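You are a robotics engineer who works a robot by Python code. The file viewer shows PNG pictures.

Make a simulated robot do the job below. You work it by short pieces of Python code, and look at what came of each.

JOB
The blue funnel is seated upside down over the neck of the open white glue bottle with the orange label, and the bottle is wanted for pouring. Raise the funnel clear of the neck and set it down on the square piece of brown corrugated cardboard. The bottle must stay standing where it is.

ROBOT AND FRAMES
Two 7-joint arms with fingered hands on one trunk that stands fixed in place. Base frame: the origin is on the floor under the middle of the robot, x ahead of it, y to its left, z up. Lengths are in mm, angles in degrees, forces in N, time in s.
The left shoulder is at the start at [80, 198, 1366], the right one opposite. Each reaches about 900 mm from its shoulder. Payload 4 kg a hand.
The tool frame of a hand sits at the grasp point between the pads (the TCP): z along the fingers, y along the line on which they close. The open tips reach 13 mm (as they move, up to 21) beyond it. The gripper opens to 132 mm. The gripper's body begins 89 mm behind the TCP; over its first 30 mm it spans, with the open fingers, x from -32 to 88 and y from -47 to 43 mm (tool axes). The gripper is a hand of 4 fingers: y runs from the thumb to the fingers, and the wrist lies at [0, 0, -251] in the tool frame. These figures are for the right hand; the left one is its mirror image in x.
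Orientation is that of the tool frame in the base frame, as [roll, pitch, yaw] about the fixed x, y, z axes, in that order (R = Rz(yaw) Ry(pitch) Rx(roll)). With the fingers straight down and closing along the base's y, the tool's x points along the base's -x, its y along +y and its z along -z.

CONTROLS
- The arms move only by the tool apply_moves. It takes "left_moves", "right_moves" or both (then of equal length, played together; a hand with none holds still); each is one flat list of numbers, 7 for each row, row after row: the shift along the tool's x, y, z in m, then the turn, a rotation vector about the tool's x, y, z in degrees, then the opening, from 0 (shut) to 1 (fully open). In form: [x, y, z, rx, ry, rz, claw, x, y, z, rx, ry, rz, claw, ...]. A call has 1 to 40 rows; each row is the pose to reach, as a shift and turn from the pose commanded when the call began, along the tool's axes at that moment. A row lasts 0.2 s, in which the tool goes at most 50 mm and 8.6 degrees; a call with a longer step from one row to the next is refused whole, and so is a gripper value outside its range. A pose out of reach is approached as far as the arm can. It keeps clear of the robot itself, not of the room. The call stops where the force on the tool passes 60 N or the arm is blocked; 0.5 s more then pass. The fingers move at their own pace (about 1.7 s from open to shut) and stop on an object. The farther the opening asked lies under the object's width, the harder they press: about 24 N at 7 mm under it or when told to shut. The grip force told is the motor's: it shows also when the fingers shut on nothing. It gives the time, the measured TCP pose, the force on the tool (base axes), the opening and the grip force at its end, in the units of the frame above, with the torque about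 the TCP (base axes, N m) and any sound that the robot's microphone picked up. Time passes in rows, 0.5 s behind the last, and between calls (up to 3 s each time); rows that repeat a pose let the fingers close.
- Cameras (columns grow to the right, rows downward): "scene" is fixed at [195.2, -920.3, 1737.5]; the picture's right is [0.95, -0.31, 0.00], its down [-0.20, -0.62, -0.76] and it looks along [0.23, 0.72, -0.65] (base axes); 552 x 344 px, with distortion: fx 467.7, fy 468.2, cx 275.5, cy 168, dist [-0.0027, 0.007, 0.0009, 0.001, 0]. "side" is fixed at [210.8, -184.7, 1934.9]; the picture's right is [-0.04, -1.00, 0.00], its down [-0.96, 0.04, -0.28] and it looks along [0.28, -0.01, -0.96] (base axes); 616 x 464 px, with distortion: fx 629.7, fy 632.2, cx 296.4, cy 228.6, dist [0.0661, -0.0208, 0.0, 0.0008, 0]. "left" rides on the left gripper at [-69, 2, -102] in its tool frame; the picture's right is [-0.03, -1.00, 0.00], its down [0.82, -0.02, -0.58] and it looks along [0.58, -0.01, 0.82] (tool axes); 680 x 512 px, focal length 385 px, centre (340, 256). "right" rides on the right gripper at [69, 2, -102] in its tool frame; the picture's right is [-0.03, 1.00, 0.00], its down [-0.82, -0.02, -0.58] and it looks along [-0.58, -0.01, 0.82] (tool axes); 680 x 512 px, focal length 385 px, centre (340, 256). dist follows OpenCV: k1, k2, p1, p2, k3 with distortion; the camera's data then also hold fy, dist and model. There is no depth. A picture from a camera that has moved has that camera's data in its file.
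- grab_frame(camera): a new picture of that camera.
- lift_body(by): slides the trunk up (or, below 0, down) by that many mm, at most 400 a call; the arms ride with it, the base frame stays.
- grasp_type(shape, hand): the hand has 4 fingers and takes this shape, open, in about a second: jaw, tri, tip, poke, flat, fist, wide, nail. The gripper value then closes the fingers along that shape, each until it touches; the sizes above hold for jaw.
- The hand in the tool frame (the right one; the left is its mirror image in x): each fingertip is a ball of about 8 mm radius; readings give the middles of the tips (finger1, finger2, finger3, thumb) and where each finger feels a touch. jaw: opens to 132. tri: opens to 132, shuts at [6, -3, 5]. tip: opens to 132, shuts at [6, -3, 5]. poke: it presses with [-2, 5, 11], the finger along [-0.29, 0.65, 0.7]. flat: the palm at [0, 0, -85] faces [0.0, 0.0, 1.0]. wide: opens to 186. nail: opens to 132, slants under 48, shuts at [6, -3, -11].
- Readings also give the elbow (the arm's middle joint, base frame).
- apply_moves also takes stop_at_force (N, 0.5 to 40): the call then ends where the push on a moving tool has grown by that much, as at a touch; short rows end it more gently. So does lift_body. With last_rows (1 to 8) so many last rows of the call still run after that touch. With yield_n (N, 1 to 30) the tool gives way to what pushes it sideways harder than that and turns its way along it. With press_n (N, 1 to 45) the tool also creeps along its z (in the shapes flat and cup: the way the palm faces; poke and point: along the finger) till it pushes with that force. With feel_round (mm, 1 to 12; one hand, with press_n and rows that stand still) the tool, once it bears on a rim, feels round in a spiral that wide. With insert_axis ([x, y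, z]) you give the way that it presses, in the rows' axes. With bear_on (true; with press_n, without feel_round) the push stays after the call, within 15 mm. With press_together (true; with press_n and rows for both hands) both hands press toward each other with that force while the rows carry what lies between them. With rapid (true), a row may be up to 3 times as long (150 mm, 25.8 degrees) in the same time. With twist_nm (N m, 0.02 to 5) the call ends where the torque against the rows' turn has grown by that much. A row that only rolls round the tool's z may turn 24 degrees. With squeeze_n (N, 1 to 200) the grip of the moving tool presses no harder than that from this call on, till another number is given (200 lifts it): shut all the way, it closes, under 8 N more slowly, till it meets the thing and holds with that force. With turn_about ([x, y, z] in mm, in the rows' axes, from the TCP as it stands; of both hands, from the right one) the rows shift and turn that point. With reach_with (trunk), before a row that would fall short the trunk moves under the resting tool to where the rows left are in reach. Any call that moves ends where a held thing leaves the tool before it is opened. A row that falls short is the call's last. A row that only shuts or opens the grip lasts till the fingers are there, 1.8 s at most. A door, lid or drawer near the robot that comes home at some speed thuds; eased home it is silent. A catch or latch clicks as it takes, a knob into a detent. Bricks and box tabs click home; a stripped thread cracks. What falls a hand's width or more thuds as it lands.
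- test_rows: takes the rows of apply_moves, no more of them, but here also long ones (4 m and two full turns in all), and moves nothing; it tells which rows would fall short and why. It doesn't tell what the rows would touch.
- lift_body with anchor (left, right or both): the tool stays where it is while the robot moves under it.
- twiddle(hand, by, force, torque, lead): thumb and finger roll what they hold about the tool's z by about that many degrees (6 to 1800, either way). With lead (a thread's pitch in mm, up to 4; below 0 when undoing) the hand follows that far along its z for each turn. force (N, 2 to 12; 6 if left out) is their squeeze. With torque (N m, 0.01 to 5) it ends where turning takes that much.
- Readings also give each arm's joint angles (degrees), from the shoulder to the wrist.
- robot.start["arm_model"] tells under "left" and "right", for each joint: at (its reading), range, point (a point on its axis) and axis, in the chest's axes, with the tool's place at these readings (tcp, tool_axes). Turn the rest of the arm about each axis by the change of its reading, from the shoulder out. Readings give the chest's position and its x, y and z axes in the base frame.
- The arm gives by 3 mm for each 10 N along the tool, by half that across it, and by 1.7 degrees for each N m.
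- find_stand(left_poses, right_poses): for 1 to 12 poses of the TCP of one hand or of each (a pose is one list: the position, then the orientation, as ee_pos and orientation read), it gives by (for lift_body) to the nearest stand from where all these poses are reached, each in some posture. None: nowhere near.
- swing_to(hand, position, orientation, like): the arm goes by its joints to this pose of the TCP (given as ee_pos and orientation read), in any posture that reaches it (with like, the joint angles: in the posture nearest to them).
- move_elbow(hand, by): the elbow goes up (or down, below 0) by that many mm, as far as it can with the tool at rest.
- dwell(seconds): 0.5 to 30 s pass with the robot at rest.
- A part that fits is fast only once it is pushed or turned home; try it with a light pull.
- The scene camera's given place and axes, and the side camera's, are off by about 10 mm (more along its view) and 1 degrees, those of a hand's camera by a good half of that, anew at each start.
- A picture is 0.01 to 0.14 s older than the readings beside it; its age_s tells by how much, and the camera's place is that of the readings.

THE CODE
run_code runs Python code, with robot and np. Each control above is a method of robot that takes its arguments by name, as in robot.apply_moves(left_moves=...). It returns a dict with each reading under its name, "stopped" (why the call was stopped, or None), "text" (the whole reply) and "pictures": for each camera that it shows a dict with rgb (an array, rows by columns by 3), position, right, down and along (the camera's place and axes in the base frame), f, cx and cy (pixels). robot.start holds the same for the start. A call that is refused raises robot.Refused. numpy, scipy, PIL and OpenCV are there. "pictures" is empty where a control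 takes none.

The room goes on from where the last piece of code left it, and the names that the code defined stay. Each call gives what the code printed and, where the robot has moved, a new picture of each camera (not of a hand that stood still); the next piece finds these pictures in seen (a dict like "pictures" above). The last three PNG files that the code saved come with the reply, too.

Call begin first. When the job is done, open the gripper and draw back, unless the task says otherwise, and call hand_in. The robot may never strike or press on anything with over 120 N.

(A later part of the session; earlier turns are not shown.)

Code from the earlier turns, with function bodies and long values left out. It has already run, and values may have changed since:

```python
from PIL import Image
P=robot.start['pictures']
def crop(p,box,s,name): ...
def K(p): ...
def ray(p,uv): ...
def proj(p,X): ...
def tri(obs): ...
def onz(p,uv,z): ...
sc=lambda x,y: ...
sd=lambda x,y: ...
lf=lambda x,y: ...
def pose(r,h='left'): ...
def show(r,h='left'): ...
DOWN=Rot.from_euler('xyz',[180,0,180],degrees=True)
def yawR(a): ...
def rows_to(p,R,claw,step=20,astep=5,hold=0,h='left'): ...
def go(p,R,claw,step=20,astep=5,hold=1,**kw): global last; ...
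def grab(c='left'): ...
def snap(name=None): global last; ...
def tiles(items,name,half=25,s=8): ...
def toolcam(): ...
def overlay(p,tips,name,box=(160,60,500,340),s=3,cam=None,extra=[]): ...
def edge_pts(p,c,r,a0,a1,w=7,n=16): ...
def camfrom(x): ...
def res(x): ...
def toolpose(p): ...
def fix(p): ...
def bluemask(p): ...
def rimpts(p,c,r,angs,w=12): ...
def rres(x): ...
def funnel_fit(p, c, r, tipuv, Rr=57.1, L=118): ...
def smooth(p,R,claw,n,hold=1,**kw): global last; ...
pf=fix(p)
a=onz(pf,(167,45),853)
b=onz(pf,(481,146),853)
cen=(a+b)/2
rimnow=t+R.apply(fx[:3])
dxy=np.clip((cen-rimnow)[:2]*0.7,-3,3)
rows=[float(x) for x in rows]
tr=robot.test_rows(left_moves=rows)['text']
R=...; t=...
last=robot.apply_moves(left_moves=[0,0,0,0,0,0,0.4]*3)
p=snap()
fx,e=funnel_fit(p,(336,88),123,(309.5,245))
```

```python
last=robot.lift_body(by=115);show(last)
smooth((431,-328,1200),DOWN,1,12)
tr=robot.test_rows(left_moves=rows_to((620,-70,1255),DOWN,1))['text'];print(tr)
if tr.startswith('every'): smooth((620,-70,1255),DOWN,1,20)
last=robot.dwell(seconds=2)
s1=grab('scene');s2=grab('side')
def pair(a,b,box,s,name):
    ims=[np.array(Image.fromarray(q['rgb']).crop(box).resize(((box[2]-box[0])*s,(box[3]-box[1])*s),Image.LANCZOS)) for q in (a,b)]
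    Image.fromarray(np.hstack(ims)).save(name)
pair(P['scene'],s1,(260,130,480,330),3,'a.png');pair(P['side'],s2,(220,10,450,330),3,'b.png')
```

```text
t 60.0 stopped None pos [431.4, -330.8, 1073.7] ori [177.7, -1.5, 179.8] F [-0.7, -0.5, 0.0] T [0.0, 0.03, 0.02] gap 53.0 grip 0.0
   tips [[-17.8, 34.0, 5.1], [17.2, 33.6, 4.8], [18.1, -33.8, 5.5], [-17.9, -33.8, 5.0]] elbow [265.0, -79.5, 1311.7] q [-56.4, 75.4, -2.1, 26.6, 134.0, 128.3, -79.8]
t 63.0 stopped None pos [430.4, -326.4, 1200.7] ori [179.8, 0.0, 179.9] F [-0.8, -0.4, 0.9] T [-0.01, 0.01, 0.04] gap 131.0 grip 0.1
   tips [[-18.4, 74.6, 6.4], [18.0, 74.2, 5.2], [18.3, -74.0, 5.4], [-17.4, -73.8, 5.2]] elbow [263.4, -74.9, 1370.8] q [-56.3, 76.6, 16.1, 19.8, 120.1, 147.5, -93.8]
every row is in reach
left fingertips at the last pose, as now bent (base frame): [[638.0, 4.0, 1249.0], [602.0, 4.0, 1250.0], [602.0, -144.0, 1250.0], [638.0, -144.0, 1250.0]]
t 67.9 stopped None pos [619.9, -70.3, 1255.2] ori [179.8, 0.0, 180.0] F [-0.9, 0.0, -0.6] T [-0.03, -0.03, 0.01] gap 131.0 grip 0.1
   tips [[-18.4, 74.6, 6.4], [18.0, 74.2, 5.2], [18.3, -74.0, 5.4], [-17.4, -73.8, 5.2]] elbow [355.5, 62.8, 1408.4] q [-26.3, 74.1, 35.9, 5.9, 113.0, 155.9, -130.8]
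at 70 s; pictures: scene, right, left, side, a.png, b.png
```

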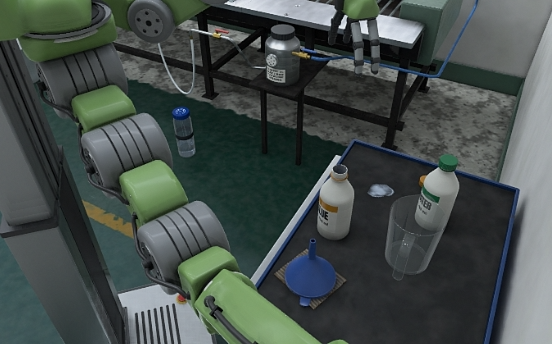

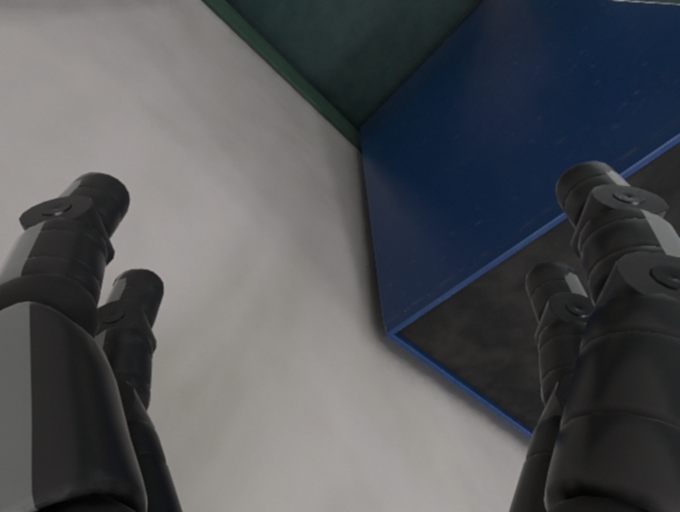

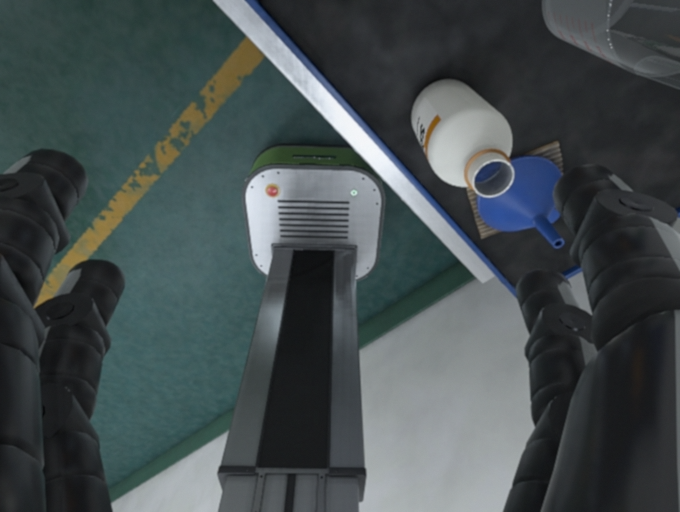

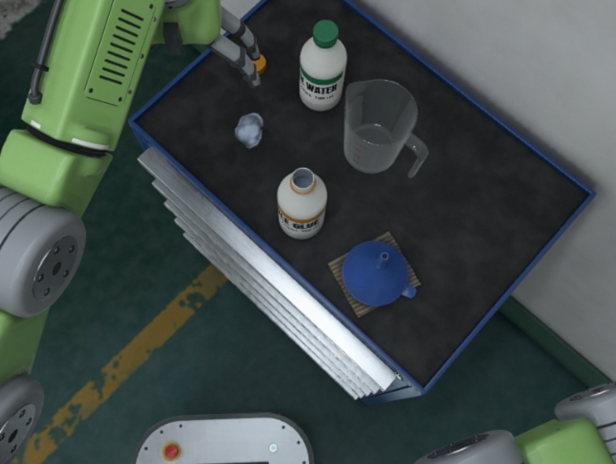

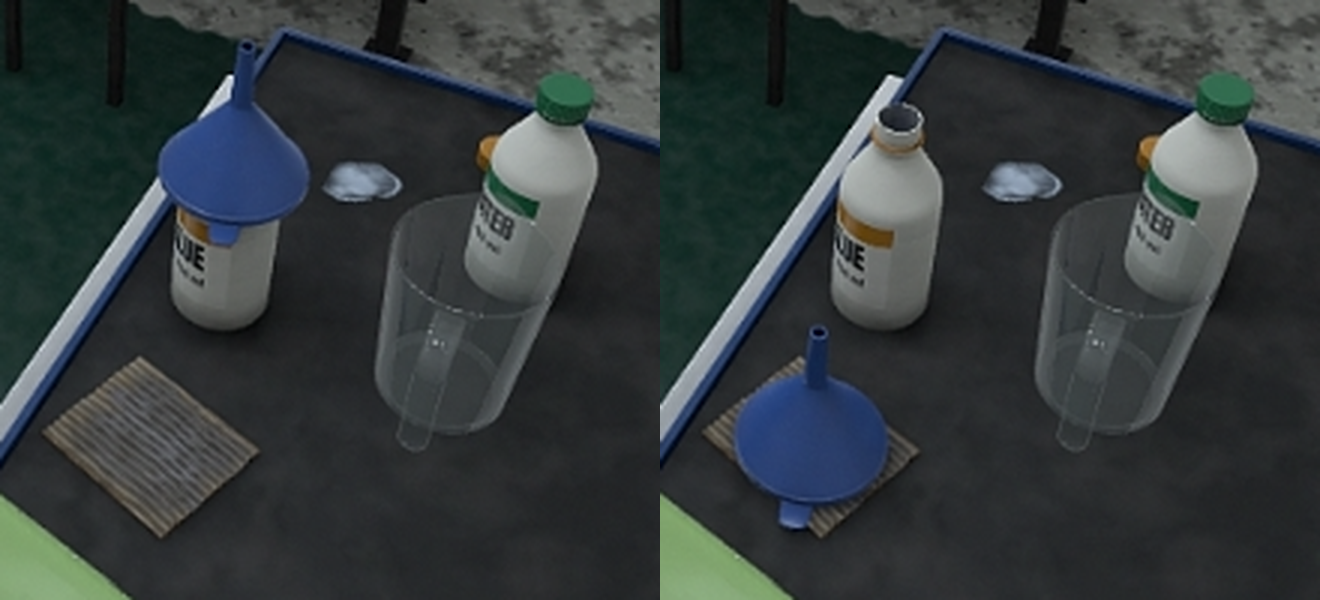

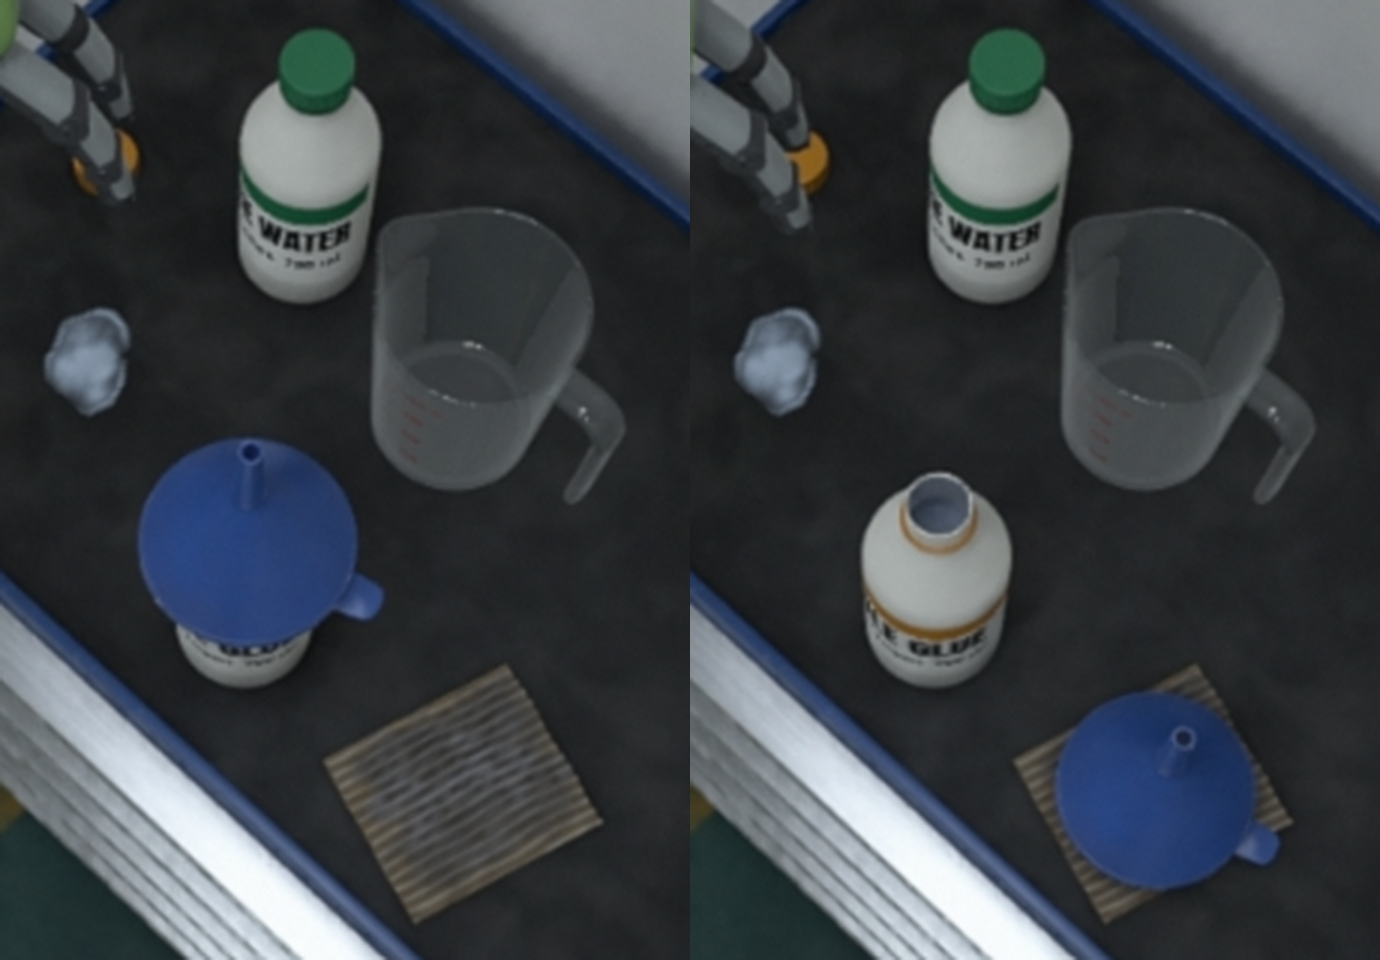

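Request:
hand_in()

```text
Handed in.
```

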